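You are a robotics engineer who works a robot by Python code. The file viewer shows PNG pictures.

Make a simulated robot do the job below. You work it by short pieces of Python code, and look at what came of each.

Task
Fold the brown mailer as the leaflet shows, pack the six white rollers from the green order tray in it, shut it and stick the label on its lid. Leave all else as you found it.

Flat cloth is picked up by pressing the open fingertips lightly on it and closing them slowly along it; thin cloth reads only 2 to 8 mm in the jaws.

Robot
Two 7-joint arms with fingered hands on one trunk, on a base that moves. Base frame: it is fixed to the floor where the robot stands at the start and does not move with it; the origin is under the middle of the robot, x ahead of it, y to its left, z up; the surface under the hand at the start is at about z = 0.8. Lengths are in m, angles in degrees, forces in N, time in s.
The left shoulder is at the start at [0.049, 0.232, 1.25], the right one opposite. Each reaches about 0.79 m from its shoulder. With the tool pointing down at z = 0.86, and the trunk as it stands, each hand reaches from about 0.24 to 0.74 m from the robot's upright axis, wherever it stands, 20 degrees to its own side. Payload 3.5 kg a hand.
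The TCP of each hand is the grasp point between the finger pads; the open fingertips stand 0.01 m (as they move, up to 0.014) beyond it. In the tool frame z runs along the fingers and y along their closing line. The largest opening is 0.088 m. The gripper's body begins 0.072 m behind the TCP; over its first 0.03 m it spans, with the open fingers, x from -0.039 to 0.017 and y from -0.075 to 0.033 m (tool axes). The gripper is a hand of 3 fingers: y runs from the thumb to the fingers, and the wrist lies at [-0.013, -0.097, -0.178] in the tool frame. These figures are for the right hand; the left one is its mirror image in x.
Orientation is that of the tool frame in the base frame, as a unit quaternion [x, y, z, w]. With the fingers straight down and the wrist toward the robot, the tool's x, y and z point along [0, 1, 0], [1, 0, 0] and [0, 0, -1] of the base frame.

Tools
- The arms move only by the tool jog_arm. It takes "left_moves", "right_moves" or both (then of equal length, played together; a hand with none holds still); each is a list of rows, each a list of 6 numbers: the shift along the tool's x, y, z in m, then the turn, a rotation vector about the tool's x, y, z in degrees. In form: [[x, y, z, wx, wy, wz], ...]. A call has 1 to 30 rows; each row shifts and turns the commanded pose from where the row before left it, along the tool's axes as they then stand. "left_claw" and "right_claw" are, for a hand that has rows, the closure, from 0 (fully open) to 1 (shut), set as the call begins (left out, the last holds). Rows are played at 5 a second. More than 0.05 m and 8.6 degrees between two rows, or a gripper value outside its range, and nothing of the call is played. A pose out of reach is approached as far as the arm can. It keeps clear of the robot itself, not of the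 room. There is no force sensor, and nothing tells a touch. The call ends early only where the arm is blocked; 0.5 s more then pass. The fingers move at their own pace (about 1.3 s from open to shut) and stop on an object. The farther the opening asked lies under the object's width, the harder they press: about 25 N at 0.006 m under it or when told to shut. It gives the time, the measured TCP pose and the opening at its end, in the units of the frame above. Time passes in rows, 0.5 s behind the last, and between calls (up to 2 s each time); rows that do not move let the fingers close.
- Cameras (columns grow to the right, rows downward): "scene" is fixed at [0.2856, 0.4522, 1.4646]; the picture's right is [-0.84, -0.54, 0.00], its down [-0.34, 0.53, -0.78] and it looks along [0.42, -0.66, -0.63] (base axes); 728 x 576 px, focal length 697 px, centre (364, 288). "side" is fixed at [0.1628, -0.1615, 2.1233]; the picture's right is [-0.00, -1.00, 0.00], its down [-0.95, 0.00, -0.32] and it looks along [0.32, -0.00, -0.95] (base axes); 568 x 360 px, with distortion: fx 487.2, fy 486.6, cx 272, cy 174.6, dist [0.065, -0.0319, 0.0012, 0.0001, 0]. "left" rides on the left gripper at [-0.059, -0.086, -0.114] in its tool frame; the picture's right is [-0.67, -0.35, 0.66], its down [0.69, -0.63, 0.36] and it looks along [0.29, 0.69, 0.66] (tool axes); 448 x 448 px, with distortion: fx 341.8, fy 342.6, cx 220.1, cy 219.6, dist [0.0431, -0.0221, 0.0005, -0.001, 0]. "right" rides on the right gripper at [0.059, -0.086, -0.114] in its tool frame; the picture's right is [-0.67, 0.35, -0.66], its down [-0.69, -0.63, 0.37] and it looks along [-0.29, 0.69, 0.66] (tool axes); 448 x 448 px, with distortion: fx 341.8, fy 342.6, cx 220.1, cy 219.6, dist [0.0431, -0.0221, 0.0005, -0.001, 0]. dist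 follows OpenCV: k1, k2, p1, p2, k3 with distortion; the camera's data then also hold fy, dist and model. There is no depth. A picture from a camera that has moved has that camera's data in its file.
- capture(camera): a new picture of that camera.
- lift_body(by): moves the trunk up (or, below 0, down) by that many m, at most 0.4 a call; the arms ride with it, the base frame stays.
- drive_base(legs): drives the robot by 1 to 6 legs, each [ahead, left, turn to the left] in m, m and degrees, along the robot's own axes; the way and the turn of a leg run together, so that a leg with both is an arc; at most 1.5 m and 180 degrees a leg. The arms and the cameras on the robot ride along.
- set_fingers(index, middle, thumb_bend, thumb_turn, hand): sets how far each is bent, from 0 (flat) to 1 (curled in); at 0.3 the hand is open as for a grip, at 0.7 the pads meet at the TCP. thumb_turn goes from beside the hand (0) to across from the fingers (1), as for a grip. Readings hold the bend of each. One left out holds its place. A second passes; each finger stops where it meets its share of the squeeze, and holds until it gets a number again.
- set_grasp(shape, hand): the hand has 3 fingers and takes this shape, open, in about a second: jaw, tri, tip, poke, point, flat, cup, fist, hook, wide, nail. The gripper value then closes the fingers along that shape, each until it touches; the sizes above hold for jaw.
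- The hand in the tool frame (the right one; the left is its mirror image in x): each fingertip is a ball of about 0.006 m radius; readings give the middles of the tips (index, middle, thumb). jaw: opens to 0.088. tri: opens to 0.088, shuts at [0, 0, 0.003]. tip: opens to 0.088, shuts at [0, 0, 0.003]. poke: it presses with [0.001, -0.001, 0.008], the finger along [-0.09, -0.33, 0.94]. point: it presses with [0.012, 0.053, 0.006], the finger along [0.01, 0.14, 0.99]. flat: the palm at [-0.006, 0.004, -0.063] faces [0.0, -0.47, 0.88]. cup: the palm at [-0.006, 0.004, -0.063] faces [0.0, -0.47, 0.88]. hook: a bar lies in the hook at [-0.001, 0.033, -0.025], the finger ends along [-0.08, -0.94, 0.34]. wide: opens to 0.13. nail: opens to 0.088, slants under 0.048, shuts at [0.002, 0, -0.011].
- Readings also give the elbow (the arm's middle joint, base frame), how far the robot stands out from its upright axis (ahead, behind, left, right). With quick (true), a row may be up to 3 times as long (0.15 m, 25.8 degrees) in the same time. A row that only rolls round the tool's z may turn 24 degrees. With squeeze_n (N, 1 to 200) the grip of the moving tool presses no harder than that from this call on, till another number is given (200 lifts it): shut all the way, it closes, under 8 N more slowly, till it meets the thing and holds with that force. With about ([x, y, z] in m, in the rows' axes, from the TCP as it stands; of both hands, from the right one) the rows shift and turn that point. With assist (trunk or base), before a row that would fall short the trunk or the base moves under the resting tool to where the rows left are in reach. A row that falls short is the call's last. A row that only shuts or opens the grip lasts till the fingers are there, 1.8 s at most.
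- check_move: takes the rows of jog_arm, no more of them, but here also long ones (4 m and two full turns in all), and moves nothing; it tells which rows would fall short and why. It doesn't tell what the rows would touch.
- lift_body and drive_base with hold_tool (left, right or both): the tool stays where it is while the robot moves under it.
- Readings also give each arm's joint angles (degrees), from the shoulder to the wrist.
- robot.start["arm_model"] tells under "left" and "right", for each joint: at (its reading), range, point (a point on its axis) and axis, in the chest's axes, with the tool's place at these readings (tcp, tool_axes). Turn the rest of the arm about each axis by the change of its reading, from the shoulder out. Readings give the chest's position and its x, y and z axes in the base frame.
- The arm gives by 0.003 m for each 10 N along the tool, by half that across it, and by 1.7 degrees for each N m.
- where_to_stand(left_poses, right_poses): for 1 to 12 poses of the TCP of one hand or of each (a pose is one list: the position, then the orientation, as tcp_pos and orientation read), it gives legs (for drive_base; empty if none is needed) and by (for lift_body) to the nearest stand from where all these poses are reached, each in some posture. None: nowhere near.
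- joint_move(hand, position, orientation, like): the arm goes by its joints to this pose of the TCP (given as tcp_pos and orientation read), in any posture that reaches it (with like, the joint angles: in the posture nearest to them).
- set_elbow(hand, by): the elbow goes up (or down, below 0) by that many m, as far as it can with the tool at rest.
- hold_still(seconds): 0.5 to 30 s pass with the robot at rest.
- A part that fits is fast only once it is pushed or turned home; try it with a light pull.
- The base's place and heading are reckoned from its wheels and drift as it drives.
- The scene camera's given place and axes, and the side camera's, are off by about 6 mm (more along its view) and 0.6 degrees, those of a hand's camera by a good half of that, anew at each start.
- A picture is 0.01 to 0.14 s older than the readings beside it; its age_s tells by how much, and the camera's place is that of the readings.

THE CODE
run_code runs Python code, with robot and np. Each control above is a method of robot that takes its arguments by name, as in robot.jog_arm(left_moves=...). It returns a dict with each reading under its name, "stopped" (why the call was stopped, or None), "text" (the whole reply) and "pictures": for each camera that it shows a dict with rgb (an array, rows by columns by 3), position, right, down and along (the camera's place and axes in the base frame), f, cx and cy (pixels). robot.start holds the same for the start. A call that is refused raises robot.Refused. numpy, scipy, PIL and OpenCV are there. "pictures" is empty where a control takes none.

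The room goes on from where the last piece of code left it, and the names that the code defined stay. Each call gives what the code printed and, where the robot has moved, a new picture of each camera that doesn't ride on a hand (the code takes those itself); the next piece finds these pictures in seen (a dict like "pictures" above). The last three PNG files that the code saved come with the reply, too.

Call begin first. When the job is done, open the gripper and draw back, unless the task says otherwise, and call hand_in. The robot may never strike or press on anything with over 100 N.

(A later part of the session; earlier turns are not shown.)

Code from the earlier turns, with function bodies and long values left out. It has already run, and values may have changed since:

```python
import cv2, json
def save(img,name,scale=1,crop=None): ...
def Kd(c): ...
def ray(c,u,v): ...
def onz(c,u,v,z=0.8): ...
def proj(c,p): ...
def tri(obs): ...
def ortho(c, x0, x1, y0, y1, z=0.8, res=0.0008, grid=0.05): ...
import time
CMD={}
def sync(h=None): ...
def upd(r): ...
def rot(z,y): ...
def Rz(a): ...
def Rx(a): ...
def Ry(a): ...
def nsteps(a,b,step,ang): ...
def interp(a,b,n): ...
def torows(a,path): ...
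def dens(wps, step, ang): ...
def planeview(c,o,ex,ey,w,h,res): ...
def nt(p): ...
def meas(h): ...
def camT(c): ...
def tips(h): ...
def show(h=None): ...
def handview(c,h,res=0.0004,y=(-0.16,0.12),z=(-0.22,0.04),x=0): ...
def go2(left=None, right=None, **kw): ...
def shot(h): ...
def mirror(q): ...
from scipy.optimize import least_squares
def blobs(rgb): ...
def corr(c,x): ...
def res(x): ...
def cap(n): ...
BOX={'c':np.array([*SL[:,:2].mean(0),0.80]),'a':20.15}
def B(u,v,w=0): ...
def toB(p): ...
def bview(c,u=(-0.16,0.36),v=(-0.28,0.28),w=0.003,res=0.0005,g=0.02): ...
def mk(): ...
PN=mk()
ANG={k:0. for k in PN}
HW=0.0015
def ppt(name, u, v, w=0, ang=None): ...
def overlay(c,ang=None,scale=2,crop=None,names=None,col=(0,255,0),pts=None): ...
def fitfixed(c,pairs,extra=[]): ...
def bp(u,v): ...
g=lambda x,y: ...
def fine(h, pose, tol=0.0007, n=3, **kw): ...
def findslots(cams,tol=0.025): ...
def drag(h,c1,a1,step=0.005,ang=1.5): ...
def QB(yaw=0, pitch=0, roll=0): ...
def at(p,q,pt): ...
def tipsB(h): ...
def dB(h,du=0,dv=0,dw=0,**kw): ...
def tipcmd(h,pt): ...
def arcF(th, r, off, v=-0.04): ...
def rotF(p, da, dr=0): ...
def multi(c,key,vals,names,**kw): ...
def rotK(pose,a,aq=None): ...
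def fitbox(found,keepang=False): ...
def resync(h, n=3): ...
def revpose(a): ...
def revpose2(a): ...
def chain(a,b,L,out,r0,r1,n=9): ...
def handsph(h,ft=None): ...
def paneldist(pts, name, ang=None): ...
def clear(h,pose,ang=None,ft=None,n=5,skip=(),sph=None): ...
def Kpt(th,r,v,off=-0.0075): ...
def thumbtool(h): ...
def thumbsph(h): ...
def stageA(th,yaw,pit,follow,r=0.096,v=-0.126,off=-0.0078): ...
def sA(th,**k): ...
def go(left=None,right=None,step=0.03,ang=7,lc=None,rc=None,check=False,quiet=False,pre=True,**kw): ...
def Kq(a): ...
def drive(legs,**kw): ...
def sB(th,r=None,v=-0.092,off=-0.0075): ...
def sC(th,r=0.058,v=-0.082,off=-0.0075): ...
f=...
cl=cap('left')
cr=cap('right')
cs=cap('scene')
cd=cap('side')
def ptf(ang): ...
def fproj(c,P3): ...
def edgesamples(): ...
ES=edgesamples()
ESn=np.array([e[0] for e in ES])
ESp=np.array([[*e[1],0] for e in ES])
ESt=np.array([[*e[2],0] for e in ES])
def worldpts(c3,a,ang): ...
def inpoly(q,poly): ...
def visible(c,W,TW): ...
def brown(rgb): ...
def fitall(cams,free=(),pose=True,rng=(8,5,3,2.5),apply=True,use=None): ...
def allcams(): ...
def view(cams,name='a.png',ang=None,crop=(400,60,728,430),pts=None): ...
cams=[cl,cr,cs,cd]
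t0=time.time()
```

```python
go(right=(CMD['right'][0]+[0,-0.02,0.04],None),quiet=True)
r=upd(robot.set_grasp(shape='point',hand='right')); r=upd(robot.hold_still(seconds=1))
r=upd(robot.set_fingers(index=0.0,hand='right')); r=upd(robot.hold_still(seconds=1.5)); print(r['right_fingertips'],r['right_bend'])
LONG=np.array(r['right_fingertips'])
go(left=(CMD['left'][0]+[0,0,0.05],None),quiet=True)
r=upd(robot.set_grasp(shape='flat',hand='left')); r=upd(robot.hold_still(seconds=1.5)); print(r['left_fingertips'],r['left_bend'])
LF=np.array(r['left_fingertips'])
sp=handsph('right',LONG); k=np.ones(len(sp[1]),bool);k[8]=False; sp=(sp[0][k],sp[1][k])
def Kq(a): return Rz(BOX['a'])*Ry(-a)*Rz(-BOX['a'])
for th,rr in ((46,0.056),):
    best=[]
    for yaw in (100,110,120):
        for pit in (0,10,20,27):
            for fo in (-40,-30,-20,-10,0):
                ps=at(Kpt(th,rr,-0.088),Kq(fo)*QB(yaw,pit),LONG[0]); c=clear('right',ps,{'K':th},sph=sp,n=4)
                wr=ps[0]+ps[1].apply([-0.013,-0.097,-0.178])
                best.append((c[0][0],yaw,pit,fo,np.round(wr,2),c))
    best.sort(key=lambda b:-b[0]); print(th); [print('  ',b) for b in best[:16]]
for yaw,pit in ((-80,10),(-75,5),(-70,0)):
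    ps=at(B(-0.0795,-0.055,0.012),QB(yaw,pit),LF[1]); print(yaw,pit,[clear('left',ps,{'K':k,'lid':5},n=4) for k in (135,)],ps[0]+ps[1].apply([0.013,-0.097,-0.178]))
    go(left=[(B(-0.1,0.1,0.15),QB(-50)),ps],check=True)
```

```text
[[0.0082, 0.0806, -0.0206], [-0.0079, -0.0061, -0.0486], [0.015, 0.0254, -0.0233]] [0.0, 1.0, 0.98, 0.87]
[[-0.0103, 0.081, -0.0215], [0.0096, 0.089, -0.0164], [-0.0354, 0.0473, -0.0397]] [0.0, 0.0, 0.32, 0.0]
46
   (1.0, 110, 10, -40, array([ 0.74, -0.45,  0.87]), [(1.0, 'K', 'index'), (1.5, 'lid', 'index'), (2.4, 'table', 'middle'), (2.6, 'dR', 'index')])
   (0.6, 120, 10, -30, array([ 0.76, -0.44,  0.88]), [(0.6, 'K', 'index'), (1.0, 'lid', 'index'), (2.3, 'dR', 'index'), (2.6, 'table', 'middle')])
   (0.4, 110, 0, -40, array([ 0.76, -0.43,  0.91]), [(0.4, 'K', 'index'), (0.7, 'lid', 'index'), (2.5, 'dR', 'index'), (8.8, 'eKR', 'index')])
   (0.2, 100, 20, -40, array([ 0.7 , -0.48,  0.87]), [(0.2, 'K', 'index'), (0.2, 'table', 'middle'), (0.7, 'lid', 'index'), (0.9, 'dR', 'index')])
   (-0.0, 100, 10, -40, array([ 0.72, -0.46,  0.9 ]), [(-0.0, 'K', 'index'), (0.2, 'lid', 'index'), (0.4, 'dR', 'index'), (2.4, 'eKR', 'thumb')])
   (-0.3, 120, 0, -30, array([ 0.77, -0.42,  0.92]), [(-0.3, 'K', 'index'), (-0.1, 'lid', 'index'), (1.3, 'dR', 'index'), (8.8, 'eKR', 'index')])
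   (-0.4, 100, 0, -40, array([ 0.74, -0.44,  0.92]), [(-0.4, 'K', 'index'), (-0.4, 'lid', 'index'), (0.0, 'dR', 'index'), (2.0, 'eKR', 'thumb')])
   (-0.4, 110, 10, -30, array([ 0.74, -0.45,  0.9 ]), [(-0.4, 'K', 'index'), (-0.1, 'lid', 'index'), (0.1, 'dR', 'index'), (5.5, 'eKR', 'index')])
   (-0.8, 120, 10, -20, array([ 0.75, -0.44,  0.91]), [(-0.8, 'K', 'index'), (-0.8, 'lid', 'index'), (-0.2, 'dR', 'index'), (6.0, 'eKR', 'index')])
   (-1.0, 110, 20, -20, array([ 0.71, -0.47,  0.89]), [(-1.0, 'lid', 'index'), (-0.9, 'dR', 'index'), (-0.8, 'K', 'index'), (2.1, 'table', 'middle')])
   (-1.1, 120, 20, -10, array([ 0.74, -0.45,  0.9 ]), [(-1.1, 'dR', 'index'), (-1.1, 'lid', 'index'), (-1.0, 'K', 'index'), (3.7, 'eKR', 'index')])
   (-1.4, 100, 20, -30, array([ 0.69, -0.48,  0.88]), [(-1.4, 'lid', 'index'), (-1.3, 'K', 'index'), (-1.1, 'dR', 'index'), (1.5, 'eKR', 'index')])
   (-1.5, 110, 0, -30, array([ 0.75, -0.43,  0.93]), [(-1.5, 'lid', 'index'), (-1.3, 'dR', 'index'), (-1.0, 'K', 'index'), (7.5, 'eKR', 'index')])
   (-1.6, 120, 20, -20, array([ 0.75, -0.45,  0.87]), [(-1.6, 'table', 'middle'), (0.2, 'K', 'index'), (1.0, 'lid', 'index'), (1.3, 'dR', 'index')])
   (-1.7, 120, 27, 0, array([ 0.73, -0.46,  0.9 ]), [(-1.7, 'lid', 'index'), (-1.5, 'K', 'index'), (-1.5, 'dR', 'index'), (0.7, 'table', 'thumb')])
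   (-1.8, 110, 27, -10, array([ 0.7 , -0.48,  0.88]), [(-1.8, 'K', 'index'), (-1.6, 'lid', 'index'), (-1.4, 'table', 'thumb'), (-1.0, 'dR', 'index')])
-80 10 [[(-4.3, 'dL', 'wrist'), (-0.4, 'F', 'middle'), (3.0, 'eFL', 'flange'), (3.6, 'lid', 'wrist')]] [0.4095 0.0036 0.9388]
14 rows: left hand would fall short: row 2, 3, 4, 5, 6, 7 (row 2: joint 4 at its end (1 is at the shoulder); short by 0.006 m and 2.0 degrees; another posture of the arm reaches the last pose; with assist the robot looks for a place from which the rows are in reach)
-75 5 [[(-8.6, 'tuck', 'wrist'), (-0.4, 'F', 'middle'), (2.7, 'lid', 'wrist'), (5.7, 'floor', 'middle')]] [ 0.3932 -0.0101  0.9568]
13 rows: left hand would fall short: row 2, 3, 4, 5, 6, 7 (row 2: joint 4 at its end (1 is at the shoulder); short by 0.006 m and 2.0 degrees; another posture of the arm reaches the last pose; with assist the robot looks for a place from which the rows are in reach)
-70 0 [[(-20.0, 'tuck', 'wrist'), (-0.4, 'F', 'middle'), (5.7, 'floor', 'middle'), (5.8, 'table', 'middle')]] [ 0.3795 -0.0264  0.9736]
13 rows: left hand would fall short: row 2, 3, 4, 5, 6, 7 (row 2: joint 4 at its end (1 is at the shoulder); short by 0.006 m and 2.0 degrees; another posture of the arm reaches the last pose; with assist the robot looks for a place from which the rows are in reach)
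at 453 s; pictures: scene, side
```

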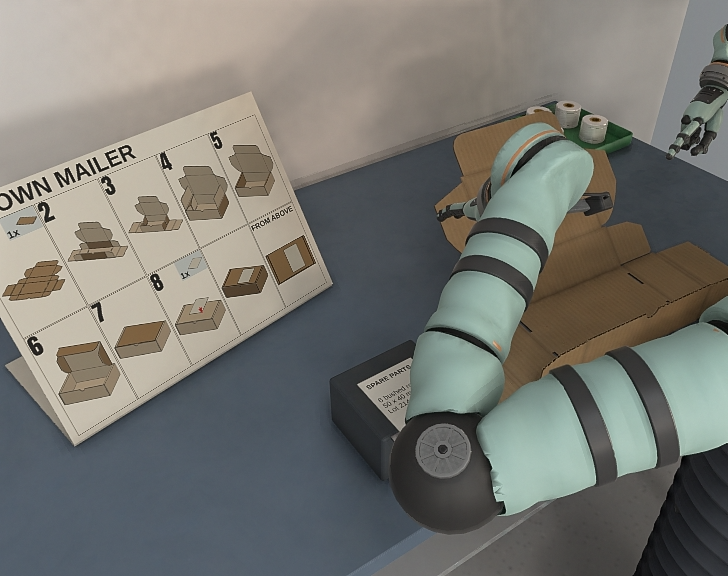

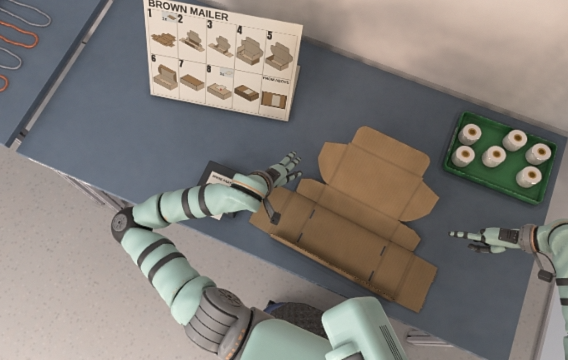

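```python
drive([[-0.04,0,15]],hold_tool='both')
cams=allcams(); fitall(cams[:2],['F','K','lid','dR']); fitall(cams[2:],['F','K','lid','dR'],apply=False)
for yaw,pit in ((-75,14),(-70,18),(-65,20)):
    ps=at(B(-0.0795,-0.055,0.012),QB(yaw,pit),LF[1]); print(yaw,pit,[clear('left',ps,{'K':k,'lid':5},n=5) for k in (135,)],ps[0]+ps[1].apply([0.013,-0.097,-0.178]))
    go(left=[(B(-0.08,0.1,0.15),QB(-55)),(ps[0]+[-0.02,0,0.08],ps[1]),ps],check=True)
def sD(th,r=0.056,v=-0.088,off=-0.0075):
    T_=[45,70,90,130]
    fo=np.interp(th,T_,[-30,-18,-8,12]); pit=np.interp(th,T_,[10,8,5,0]); yaw=np.interp(th,T_,[110,106,102,100])
    return at(Kpt(th,r,v,off),Kq(fo)*QB(yaw,pit),LONG[0])
for th in (45,55,70,90,110,130): print(th,clear('right',sD(th),{'K':th},sph=sp,n=4))
ins=[sD(45,v=v,off=o,r=r_) for v,o,r_ in ((-0.19,-0.025,0.075),(-0.15,-0.02,0.068),(-0.12,-0.015,0.062),(-0.088,-0.011,0.058))]
for p in ins: print(clear('right',p,n=4))
go(right=[(ins[0][0]+[0,0,0.05],ins[0][1])]+ins+[sD(t) for t in (50,70,90,110,130)],check=True)
```

```text
base [ 0.0877 -0.214 ] 15.3 [0.607, 0.241, 0.477, 0.592]
fit [ 508.7 -161.1   -5.6] {'F': (86.2, 0.2), 'K': (46.7, 0.3), 'lid': (-1.2, 0.4), 'dR': (4.0, 0.5)} n [141, 564] med 0.47
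fit [ 506.8 -160.7   -5.4] {'F': (85.8, 0.2), 'K': (44.3, 0.4), 'lid': (2.0, 0.5), 'dR': (4.3, 0.7)} n [556, 695] med 0.37
-75 14 [[(-0.2, 'F', 'middle'), (5.7, 'floor', 'middle'), (5.8, 'table', 'middle'), (6.7, 'eFL', 'flange'), (14.4, 'dL', 'wrist')]] [0.3916 0.009  0.9238]
15 rows: every row is in reach
-70 18 [[(-0.2, 'F', 'middle'), (5.7, 'floor', 'middle'), (5.8, 'table', 'middle'), (20.5, 'eFL', 'flange'), (36.7, 'dL', 'wrist')]] [0.371  0.0124 0.9082]
15 rows: every row is in reach
-65 20 [[(-0.2, 'F', 'middle'), (5.7, 'floor', 'middle'), (5.8, 'table', 'middle'), (34.5, 'eFL', 'flange'), (48.0, 'eFR', 'middle')]] [0.3509 0.01   0.9002]
16 rows: every row is in reach
45 [(-0.6, 'lid', 'index'), (-0.5, 'K', 'index'), (-0.3, 'dR', 'index'), (5.3, 'eKR', 'index')]
55 [(0.0, 'K', 'index'), (0.3, 'lid', 'index'), (0.6, 'dR', 'index'), (5.9, 'eKR', 'index')]
70 [(0.8, 'K', 'index'), (1.2, 'lid', 'index'), (2.0, 'dR', 'index'), (6.9, 'eKR', 'index')]
90 [(1.6, 'K', 'index'), (2.0, 'lid', 'index'), (3.7, 'dR', 'index'), (4.4, 'eKR', 'thumb')]
110 [(2.9, 'K', 'index'), (3.3, 'lid', 'index'), (3.7, 'eKR', 'thumb'), (6.1, 'dR', 'index')]
130 [(3.9, 'eKR', 'thumb'), (4.1, 'K', 'index'), (4.6, 'lid', 'index'), (8.6, 'dR', 'index')]
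[(8.3, 'table', 'middle'), (24.1, 'tray', 'wrist'), (32.5, 'eKR', 'index'), (52.5, 'dR', 'index')]
[(6.9, 'table', 'middle'), (16.1, 'eKR', 'index'), (26.8, 'dR', 'index'), (27.2, 'tray', 'wrist')]
[(6.2, 'table', 'middle'), (9.6, 'eKR', 'index'), (11.8, 'dR', 'index'), (12.1, 'K', 'index')]
[(5.0, 'K', 'index'), (5.1, 'lid', 'index'), (5.2, 'dR', 'index'), (6.2, 'table', 'middle')]
21 rows: right hand would fall short: row 4 (row 4: joint 5 at its end (1 is at the shoulder); short by 0.019 m and 6.0 degrees; another posture of the arm reaches the last pose; with assist the robot looks for a place from which the rows are in reach)
at 456 s; pictures: scene, side
```

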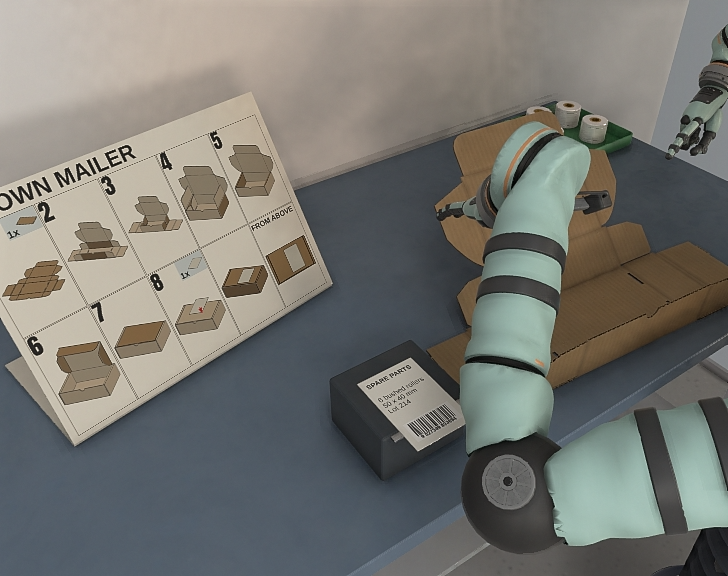

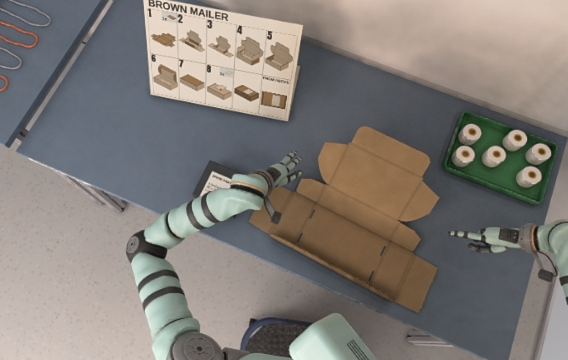

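```python
def stop(u=-0.0795,v=-0.055,w=0.012): return at(B(u,v,w),QB(-71,17),LF[1])
ps=stop(-0.10)
go(left=[(B(-0.08,0.1,0.15),QB(-55)),(ps[0]+[-0.01,0,0.10],ps[1]),(ps[0]+[0,0,0.02],ps[1])],step=0.025)
resync('left')
go(left=[stop(-0.09)],step=0.008); print(tipsB('left'))
show('right')
tail=ins[1:]+[sD(t) for t in (50,70,90,110,130)]
go(right=[at(Kpt(45,0.075,-0.19,-0.025)+[0,0,0.015],Kq(-20)*QB(105,10),LONG[0])]+tail,check=True)
go(right=[at(Kpt(45,0.075,-0.17,-0.025)+[0,0,0.01],Kq(-15)*QB(100,10),LONG[0])]+tail,check=True)
```

```text
left p [ 0.3726 -0.1289  0.7923] err [-3.2  1.4  2. ] rerr [0.1 0.2 0.3] w 0.0001 b [0.0, 0.0, 0.7, 0.0] J [ 15  24 -32 126  86 -88 -15] elb [0.12 0.15 0.83]
left p [ 0.3859 -0.1307  0.7695] err [ 0.1  0.5 -0.8] rerr [-0.3 -0.1 -0.3] w 0.0001 b [0.0, 0.0, 0.7, 0.0] J [ 16  22 -32 120  86 -86 -21] elb [0.12 0.14 0.83]
[[-112.2  -52.2   14.1]
 [ -90.4  -54.4   11.6]
 [-146.   -24.5   21.3]]
right p [ 0.6076 -0.465   0.9073] err [-0.4 -0.1  0.1] rerr [0. 0. 0.] w 0.0401 b [0.0, 1.0, 0.98, 0.87] J [ 31  85 -25  88 160 -91 -41] elb [ 0.38 -0.68  1.09]
19 rows: every row is in reach
20 rows: every row is in reach
at 463 s; pictures: scene, side
```

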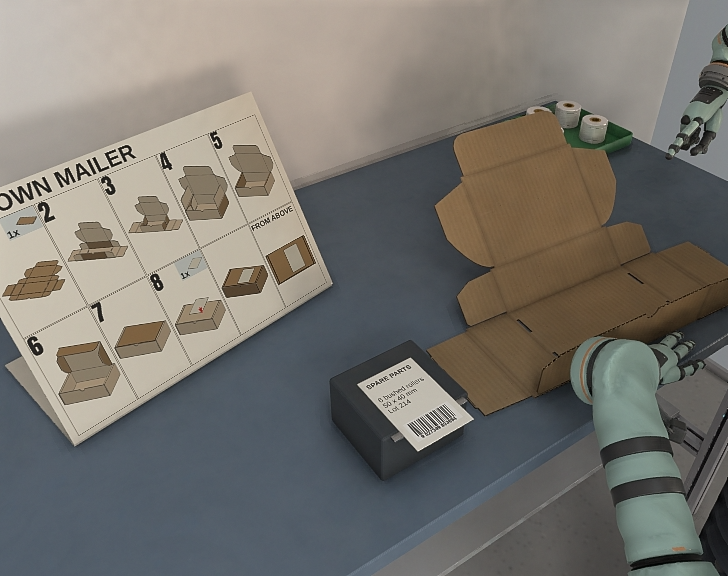

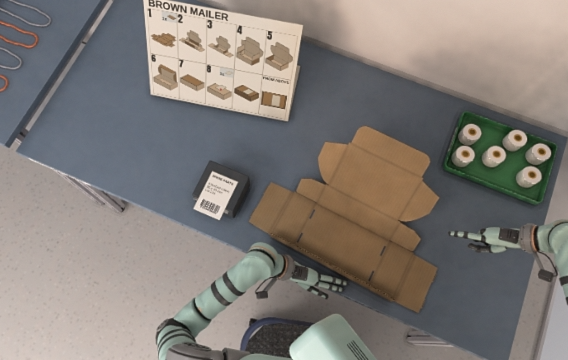

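```python
go(left=[stop(-0.0795,w=0.011)],step=0.004); print(tipsB('left')[1])
go(right=[at(Kpt(45,0.075,-0.19,-0.025)+[0,0,0.015],Kq(-20)*QB(105,10),LONG[0])],step=0.02); resync('right')
go(right=ins[1:],step=0.008,ang=3); print(tipsB('right'))
im1=overlay(cap('right'),scale=2)
go(right=[sD(t) for t in range(48,91,6)],step=0.006,ang=3); print(tipsB('right')[0],tipsB('left')[1])
ANG['K']=88
cams=allcams(); fitall(cams,['F','K','lid','dR']); view(cams); save(im1,'b.png')
```

```text
left p [ 0.3969 -0.1322  0.7687] err [ 0.7  0.  -0.6] rerr [-0.1 -0.  -0.4] w 0.0001 b [0.0, 0.0, 0.7, 0.0] J [ 17  22 -32 118  86 -85 -21] elb [0.13 0.14 0.84]
[-79.3 -55.1  10.5]
right p [ 0.6378 -0.4352  0.8121] err [-1.1  1.   1.9] rerr [-0.1 -0.1  0.2] w 0.0402 b [0.0, 1.0, 0.98, 0.87] J [  44   59  -29   58  159 -116  -41] elb [ 0.44 -0.6   1.  ]
right p [ 0.6264 -0.3293  0.7875] err [ 1.3  0.3 -0.7] rerr [ 0.  -0.  -0.3] w 0.0402 b [0.0, 1.0, 0.98, 0.87] J [  49   41  -25   49  154 -125  -30] elb [ 0.46 -0.52  0.96]
[[ 121.9  -87.5   34.1]
 [ 167.5 -167.1   21.8]
 [ 128.8 -141.4   21.8]]
right p [ 0.5921 -0.3328  0.8274] err [0.5 0.3 0.6] rerr [ 0.1  0.  -0.4] w 0.0442 b [0.0, 1.0, 0.98, 0.87] J [ 31  52 -14  96 126 -99 -23] elb [ 0.4  -0.61  0.95]
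[ 76.  -84.1  65. ] [-81.4 -55.1   7.8]
fit [ 510.9 -161.8   -6.7] {'F': (79.2, 0.3), 'K': (94.2, 0.2), 'lid': (-9.8, 0.5), 'dR': (-14.1, 0.6)} n [55, 163, 187, 503] med 0.67
at 475 s; pictures: scene, side, a.png, b.png
```

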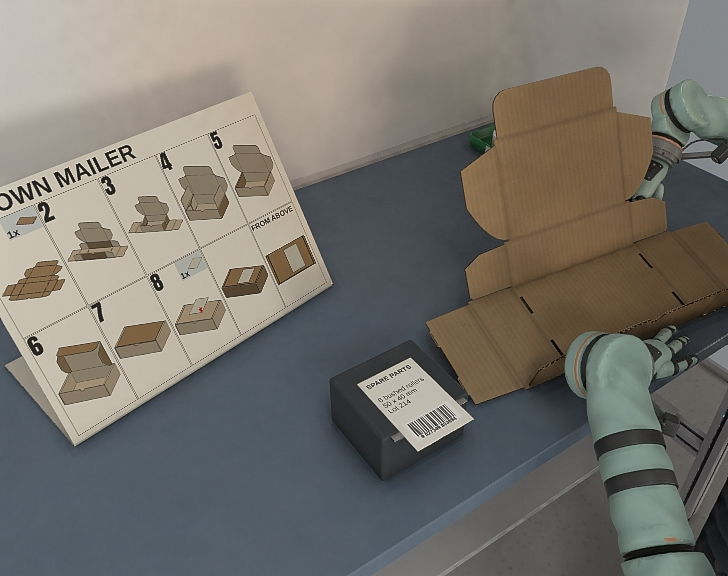

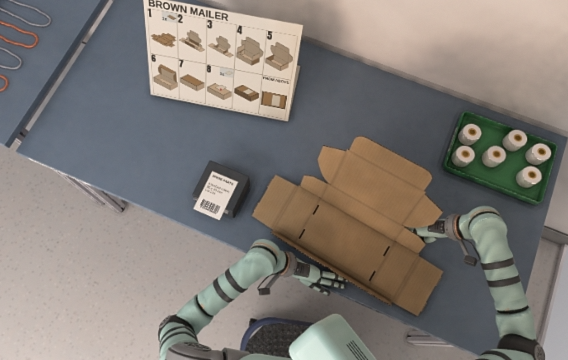

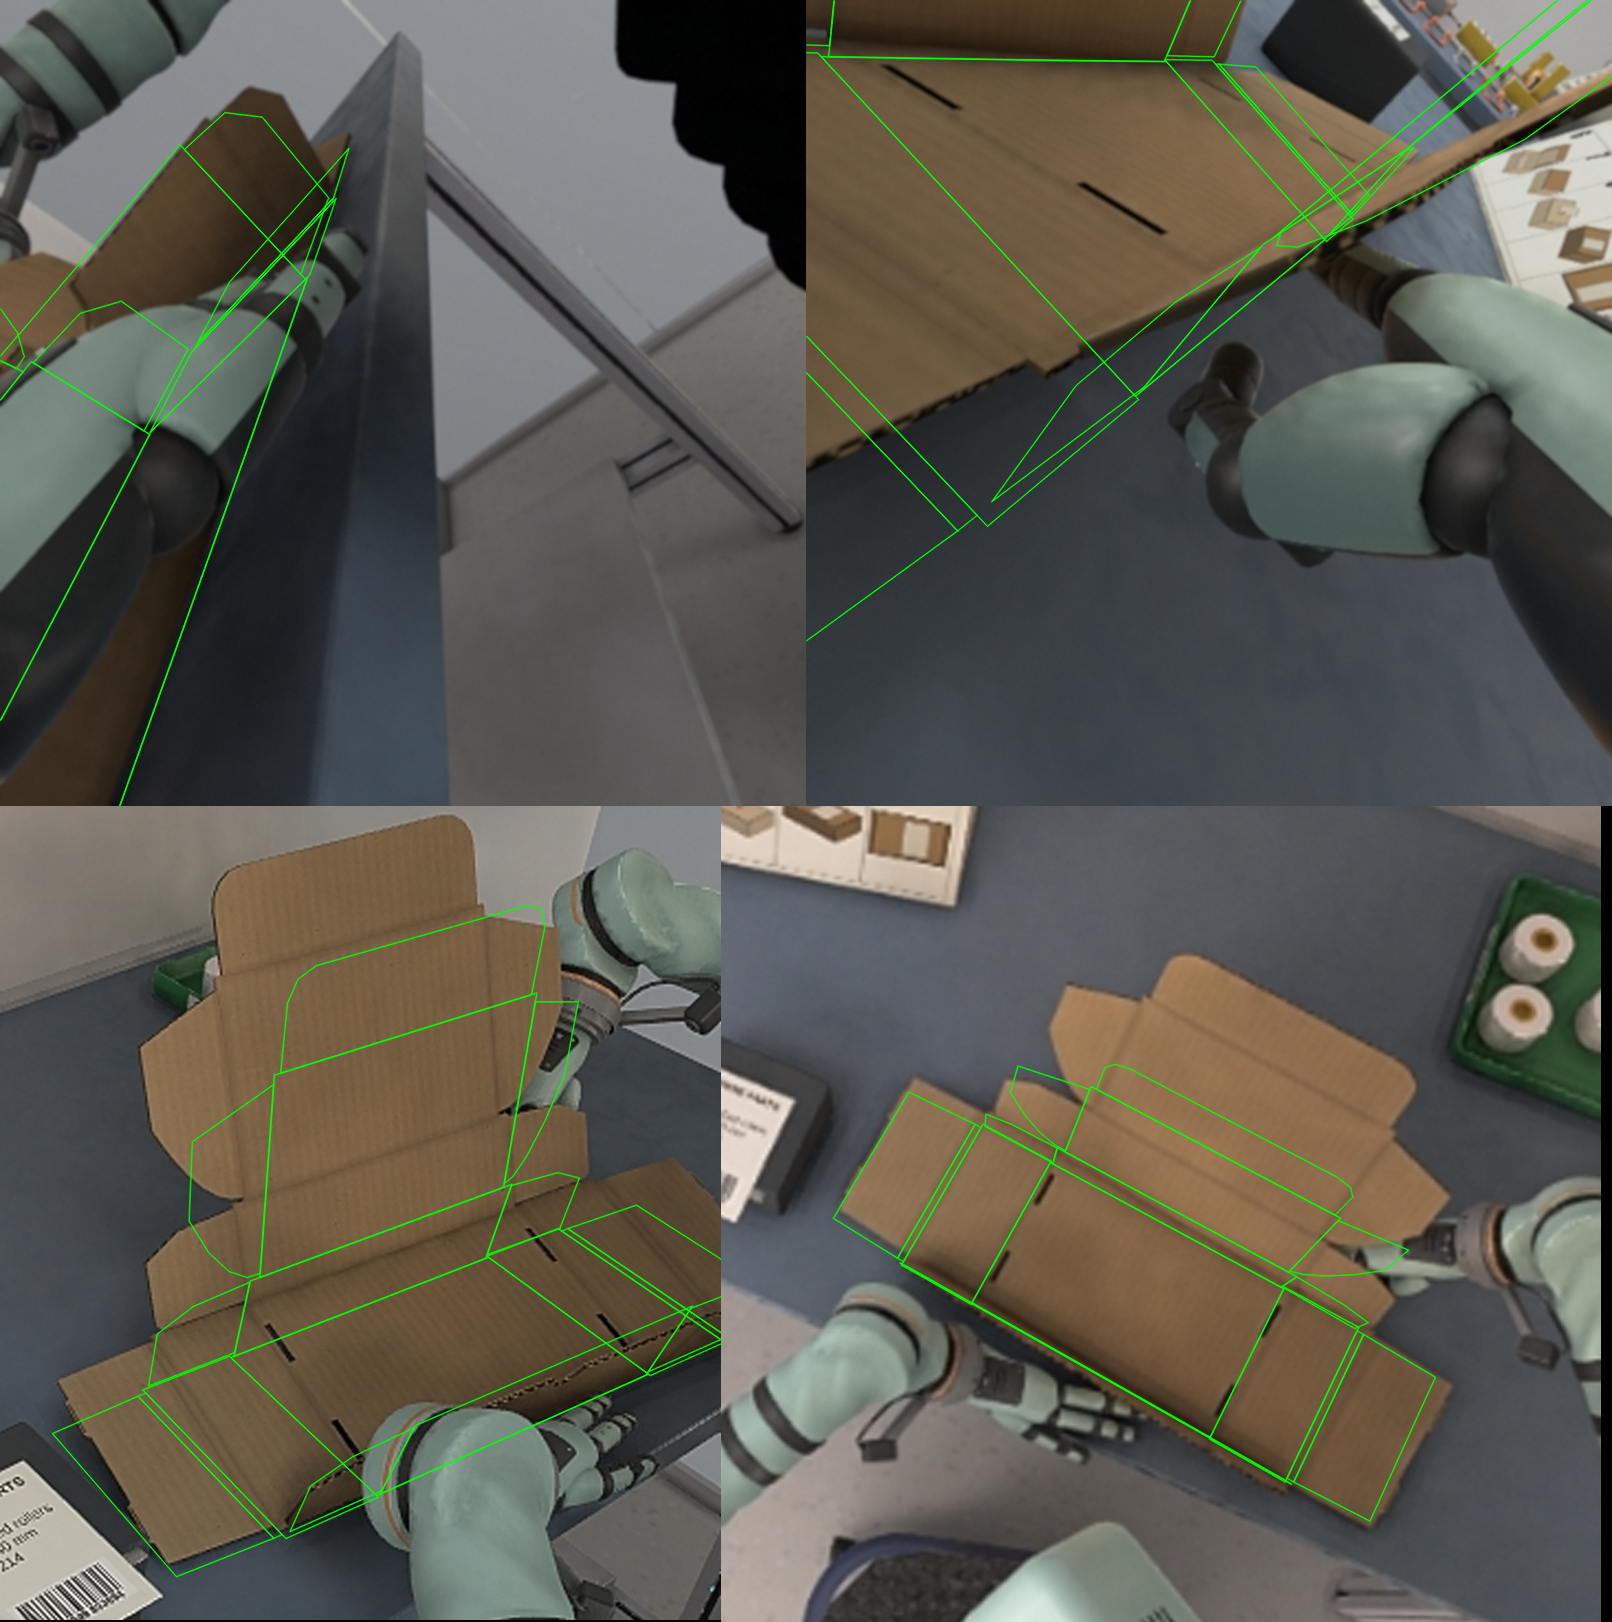

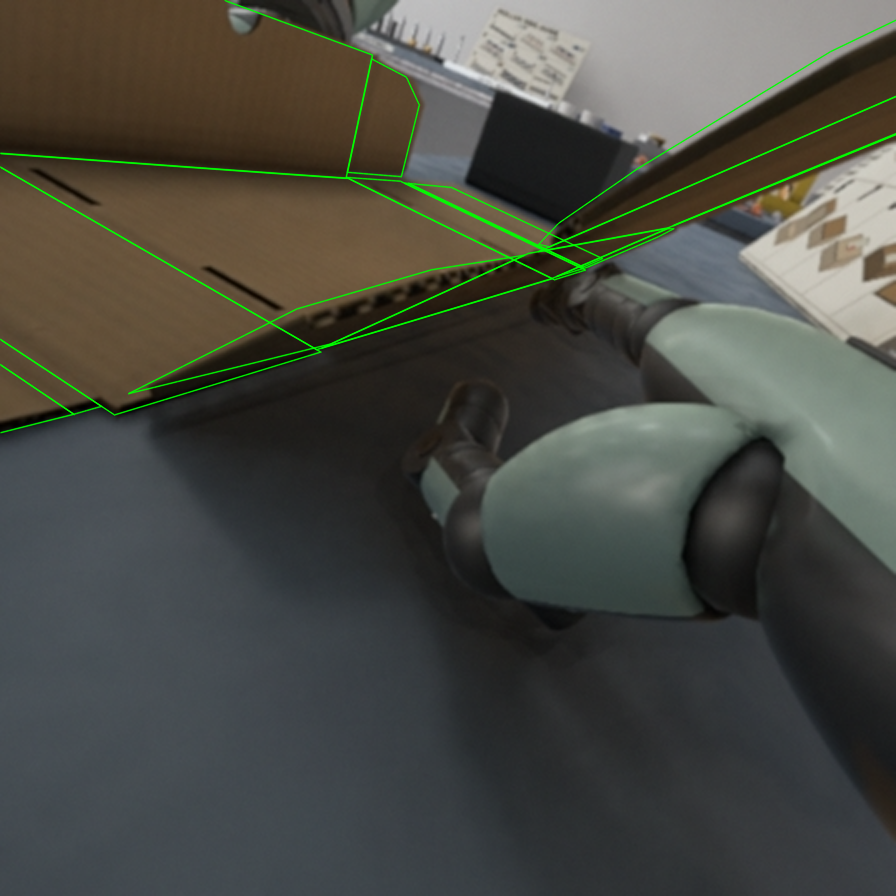

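```python
BOX['c']=np.array([0.5087,-0.1611,0.8]);BOX['a']=-5.6;ANG.update(F=86,K=46,lid=0,dR=5)
go(right=[sD(t) for t in range(84,44,-6)]+[ins[3]],step=0.006,ang=3)
go(left=[stop(-0.10,w=0.02),(stop(-0.11)[0]+[0,0,0.12],stop()[1])],step=0.015)
cams=allcams(); fitall(cams,['F','K','lid','dR']); view(cams)
best=[]
spl=handsph('left',LF);k=np.ones(len(spl[1]),bool);k[[7,8,16,17]]=False;spl=(spl[0][k],spl[1][k])
for yaw in (0,-10,-20,-30):
    for pit in (0,3,6,9,12):
      for rol in (-15,0,15):
        ps=at(B(0.056,-0.06,0.009),QB(yaw,pit,rol),LF[1]); c=clear('left',ps,{'K':125,'lid':5},sph=spl,n=3,skip=('floor',))
        c=[x for x in c if x[1]!='table']
        best.append((c[0][0],yaw,pit,rol,np.round(ps[0]+ps[1].apply([0.013,-0.097,-0.178]),2),c))
best.sort(key=lambda b:-b[0]); [print('  ',b) for b in best[:12]]
```

```text
right p [ 0.6262 -0.3287  0.7874] err [ 1.1  1.  -0.8] rerr [ 0.3 -0.  -0.4] w 0.0409 b [0.0, 1.0, 0.98, 0.87] J [  49   41  -25   48  154 -124  -30] elb [ 0.46 -0.52  0.96]
left p [ 0.3661 -0.1286  0.8914] err [0.2 0.6 1.1] rerr [-0.1 -0.1 -0.3] w 0.0001 b [0.0, 0.0, 0.7, 0.0] J [ 29  29 -30 138  95 -95   9] elb [0.18 0.18 0.87]
fit [ 512.8 -166.    -9.4] {'F': (84.9, 0.3), 'K': (37.7, 0.2), 'lid': (10.7, 0.3), 'dR': (10.2, 1.9)} n [191, 370, 229, 511] med 0.6
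   (-1.6, 0, 0, -15, array([ 0.38, -0.16,  0.96]), [(-1.6, 'K', 'middle'), (1.2, 'F', 'palm'), (2.7, 'tuck', 'wrist')])
   (-1.9, 0, 0, 0, array([ 0.38, -0.2 ,  0.97]), [(-1.9, 'K', 'middle'), (-1.6, 'tuck', 'wrist'), (4.0, 'lid', 'middle')])
   (-2.3, -20, 3, 0, array([ 0.39, -0.14,  0.96]), [(-2.3, 'F', 'palm'), (-1.3, 'K', 'middle'), (1.6, 'tuck', 'wrist')])
   (-2.5, 0, 3, 0, array([ 0.37, -0.2 ,  0.96]), [(-2.5, 'F', 'palm'), (-0.8, 'K', 'middle'), (6.7, 'lid', 'middle')])
   (-2.7, 0, 0, 15, array([ 0.37, -0.24,  0.97]), [(-2.7, 'F', 'palm'), (-1.5, 'K', 'middle'), (1.6, 'tuck', 'wrist')])
   (-2.7, -30, 0, 15, array([ 0.39, -0.15,  0.97]), [(-2.7, 'tuck', 'wrist'), (-2.6, 'F', 'palm'), (-0.6, 'K', 'middle')])
   (-3.2, -10, 3, 0, array([ 0.38, -0.17,  0.96]), [(-3.2, 'F', 'palm'), (-0.9, 'K', 'middle'), (6.3, 'lid', 'middle')])
   (-3.5, -10, 0, 15, array([ 0.37, -0.21,  0.97]), [(-3.5, 'F', 'palm'), (-0.9, 'K', 'middle'), (4.4, 'tuck', 'wrist')])
   (-3.9, -20, 0, 15, array([ 0.38, -0.18,  0.97]), [(-3.9, 'F', 'palm'), (-0.6, 'K', 'middle'), (3.0, 'tuck', 'wrist')])
   (-4.1, -10, 0, 0, array([ 0.38, -0.17,  0.97]), [(-4.1, 'tuck', 'wrist'), (-2.0, 'K', 'middle'), (3.7, 'lid', 'middle')])
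   (-4.9, 0, 3, -15, array([ 0.37, -0.16,  0.95]), [(-4.9, 'F', 'palm'), (-0.5, 'K', 'middle'), (7.0, 'lid', 'index')])
   (-5.0, -20, 3, -15, array([ 0.41, -0.1 ,  0.95]), [(-5.0, 'tuck', 'wrist'), (-2.3, 'K', 'middle'), (-0.9, 'F', 'palm')])
at 481 s; pictures: scene, side, a.png
```

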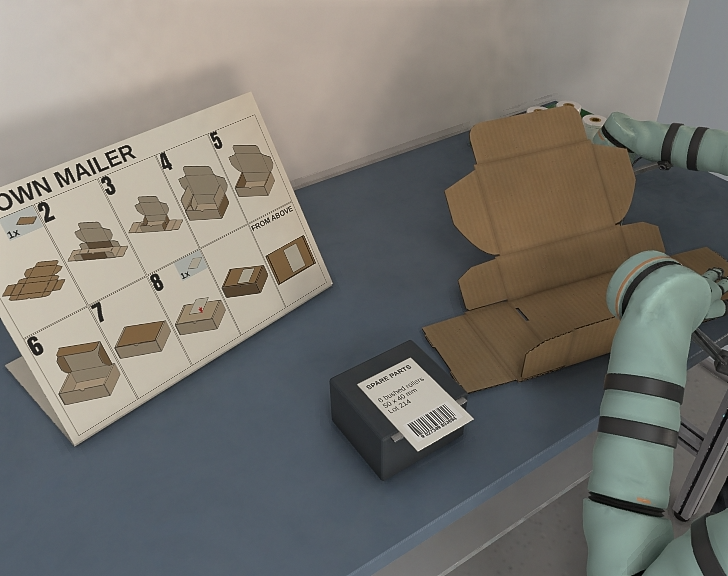

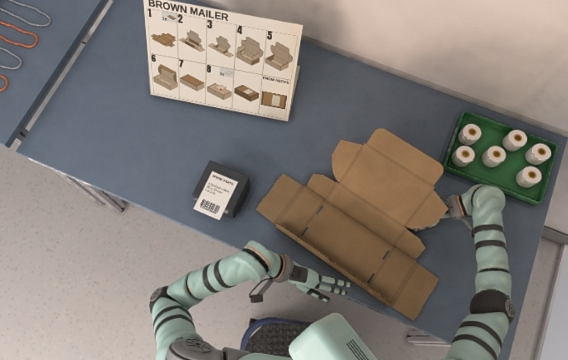

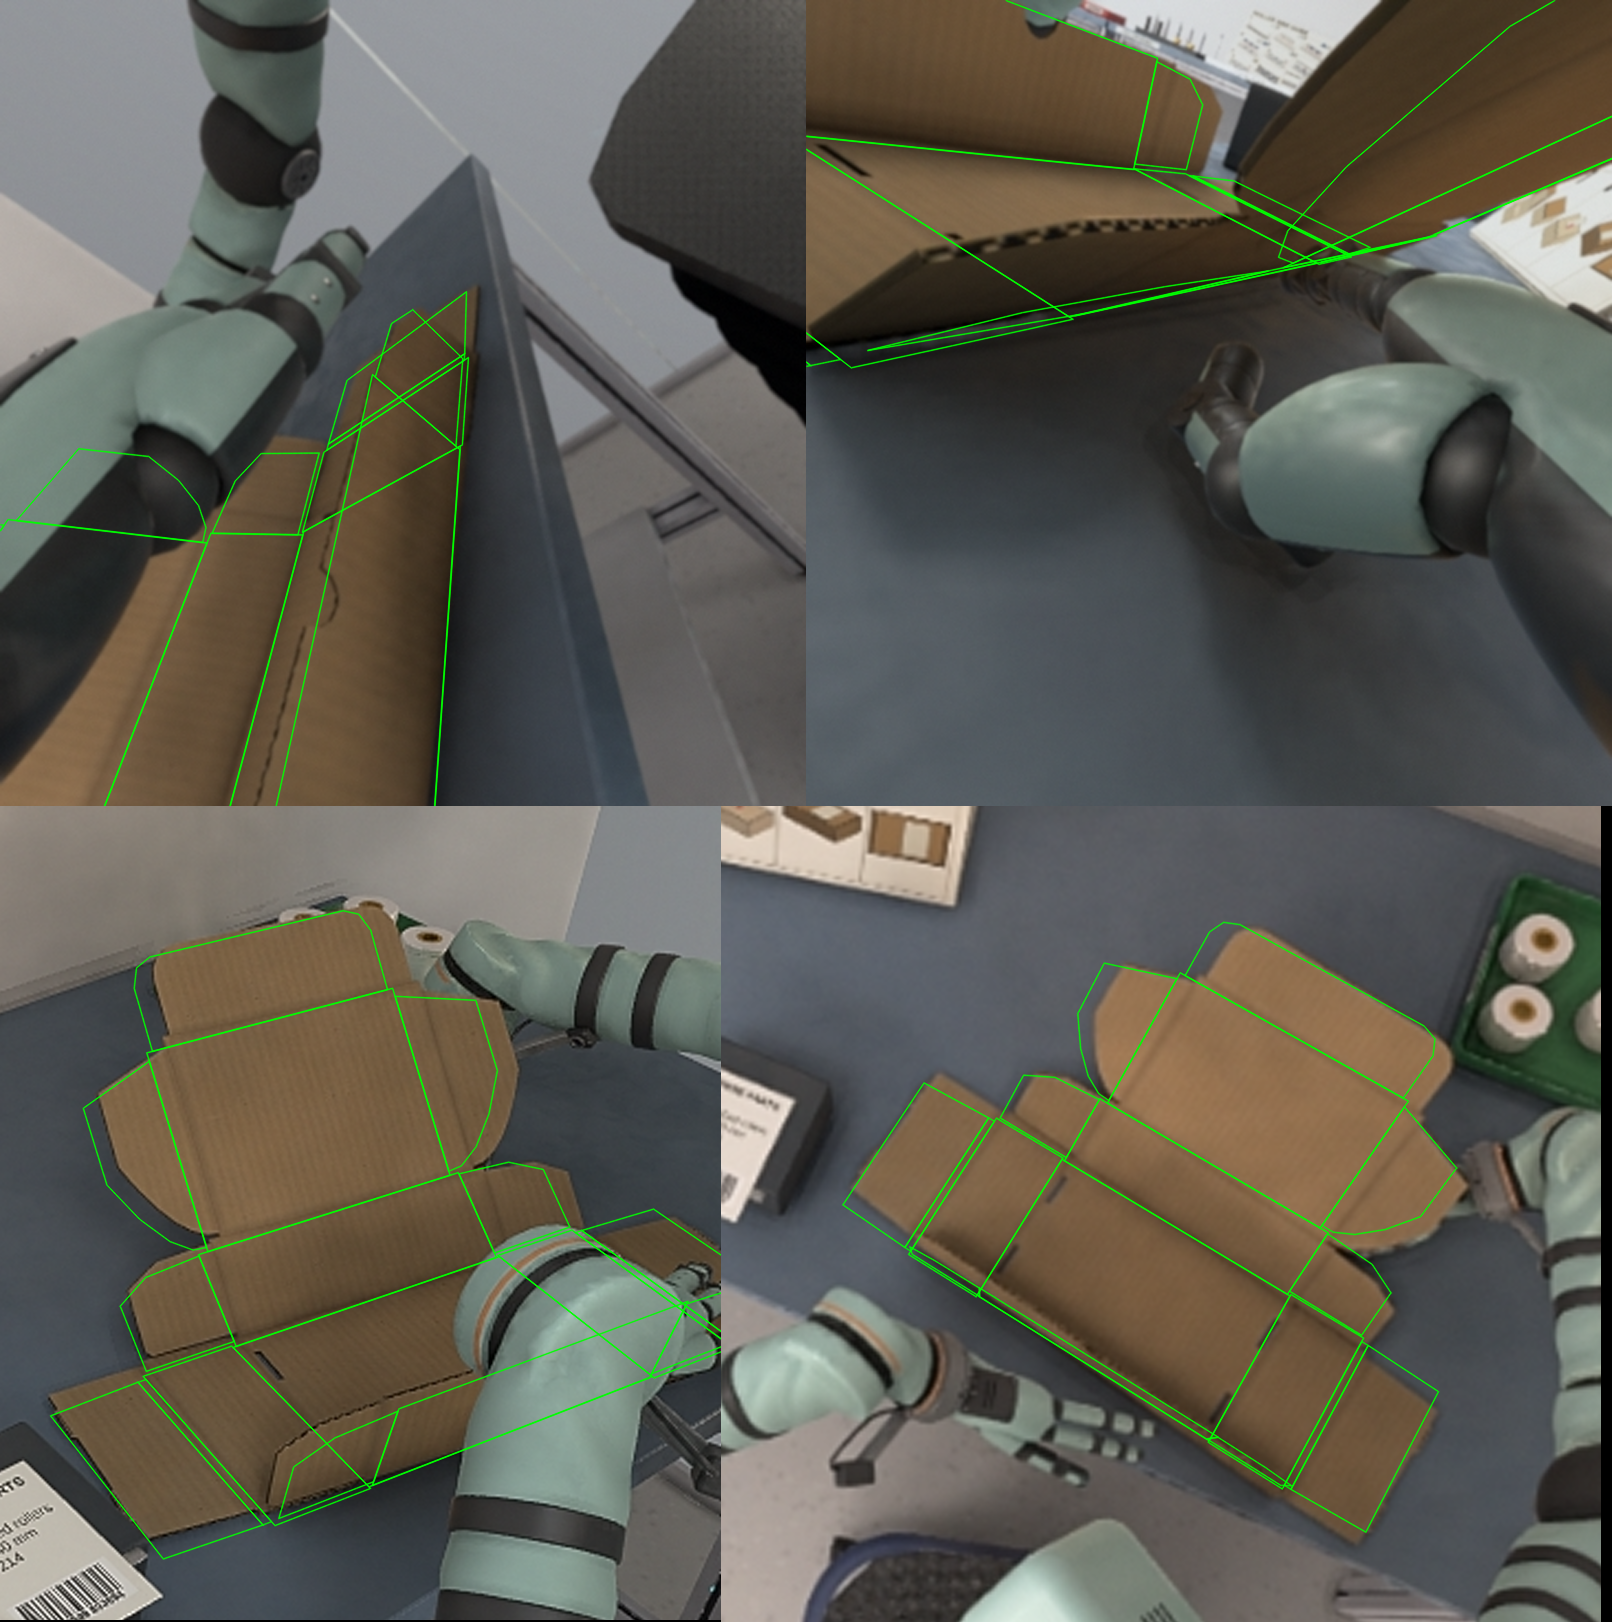

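```python
print(BOX, ANG)
print(PN)
show()
```

```text
{'c': array([ 0.5128, -0.166 ,  0.8   ]), 'a': -9.409473594573107} {'floor': 0.0, 'F': 84.8989186611485, 'K': 37.747352934255105, 'lid': 10.69767204021281, 'tuck': 1.8572886530140011, 'eFL': 0.0, 'eKL': 0.0, 'oL': 0.0, 'sL': 0.0, 'iL': 0.0, 'dL': 2.20529271043564, 'eFR': 0.0, 'eKR': 1.5323880677832817, 'oR': 0.0, 'sR': 0.0, 'iR': 0.0, 'dR': 10.177886608988494}
{'floor': (None, None, [(-71.5, -112.5), (71.5, -112.5), (71.5, 112.5), (-71.5, 112.5)]), 'F': ('floor', ((-71.5, 0), (0, 1)), [(-71.5, -110), (-139, -110), (-139, 110), (-71.5, 110)]), 'K': ('floor', ((71.5, 0), (0, -1)), [(71.5, -110), (138, -110), (138, 110), (71.5, 110)]), 'lid': ('K', ((138, 0), (0, -1)), [(138, -102.5), (278, -102.5), (278, 102.5), (138, 102.5)]), 'tuck': ('lid', ((278, 0), (0, -1)), [(278, -98), (322, -98), (335, -92), (340, -80), (340, 80), (335, 92), (322, 98), (278, 98)]), 'eFL': ('F', ((0, 110), (1, 0)), [(-75, 110), (-75, 178), (-121, 178), (-134, 153), (-137, 110)]), 'eKL': ('K', ((0, 110), (1, 0)), [(75, 110), (75, 178), (121, 178), (134, 153), (137, 110)]), 'oL': ('floor', ((0, 112.5), (1, 0)), [(-73, 112.5), (-73, 181), (73, 181), (73, 112.5)]), 'sL': ('oL', ((0, 181), (1, 0)), [(-69.5, 181), (-69.5, 187), (69.5, 187), (69.5, 181)]), 'iL': ('sL', ((0, 187), (1, 0)), [(-69.5, 187), (-66.5, 253), (66.5, 253), (69.5, 187)]), 'dL': ('lid', ((0, 102.5), (1, 0)), [(141, 102.5), (142, 113), (152, 128), (172, 145), (200, 161), (253, 161), (272, 102.5)]), 'eFR': ('F', ((0, -110), (-1, 0)), [(-75, -110), (-75, -178), (-121, -178), (-134, -153), (-137, -110)]), 'eKR': ('K', ((0, -110), (-1, 0)), [(75, -110), (75, -178), (121, -178), (134, -153), (137, -110)]), 'oR': ('floor', ((0, -112.5), (-1, 0)), [(-73, -112.5), (-73, -181), (73, -181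), (73, -112.5)]), 'sR': ('oR', ((0, -181), (-1, 0)), [(-69.5, -181), (-69.5, -187), (69.5, -187), (69.5, -181)]), 'iR': ('sR', ((0, -187), (-1, 0)), [(-69.5, -187), (-66.5, -253), (66.5, -253), (69.5, -187)]), 'dR': ('lid', ((0, -102.5), (-1, 0)), [(141, -102.5), (142, -113), (152, -128), (172, -145), (200, -161), (253, -161), (272, -102.5)])}
left p [ 0.3661 -0.1286  0.8914] err [0.2 0.6 1.1] rerr [-0.1 -0.1 -0.3] w 0.0001 b [0.0, 0.0, 0.7, 0.0] J [ 29  29 -30 138  95 -95   9] elb [0.18 0.18 0.87]
right p [ 0.6262 -0.3285  0.7872] err [ 1.1  1.1 -1. ] rerr [ 0.2 -0.2 -0.4] w 0.0403 b [0.0, 1.0, 0.98, 0.87] J [  49   41  -25   49  154 -124  -30] elb [ 0.46 -0.52  0.96]
at 481 s; pictures: none, as the robot has not moved
```

```python
ANG.update(F=85,K=48,lid=0,dR=5,dL=0,tuck=0,eKR=0)
BOX['c']=np.array([0.525,-0.18,0.8]);BOX['a']=-10.5
cams=allcams(); view(cams)
```

```text
at 481 s; pictures: a.png
```

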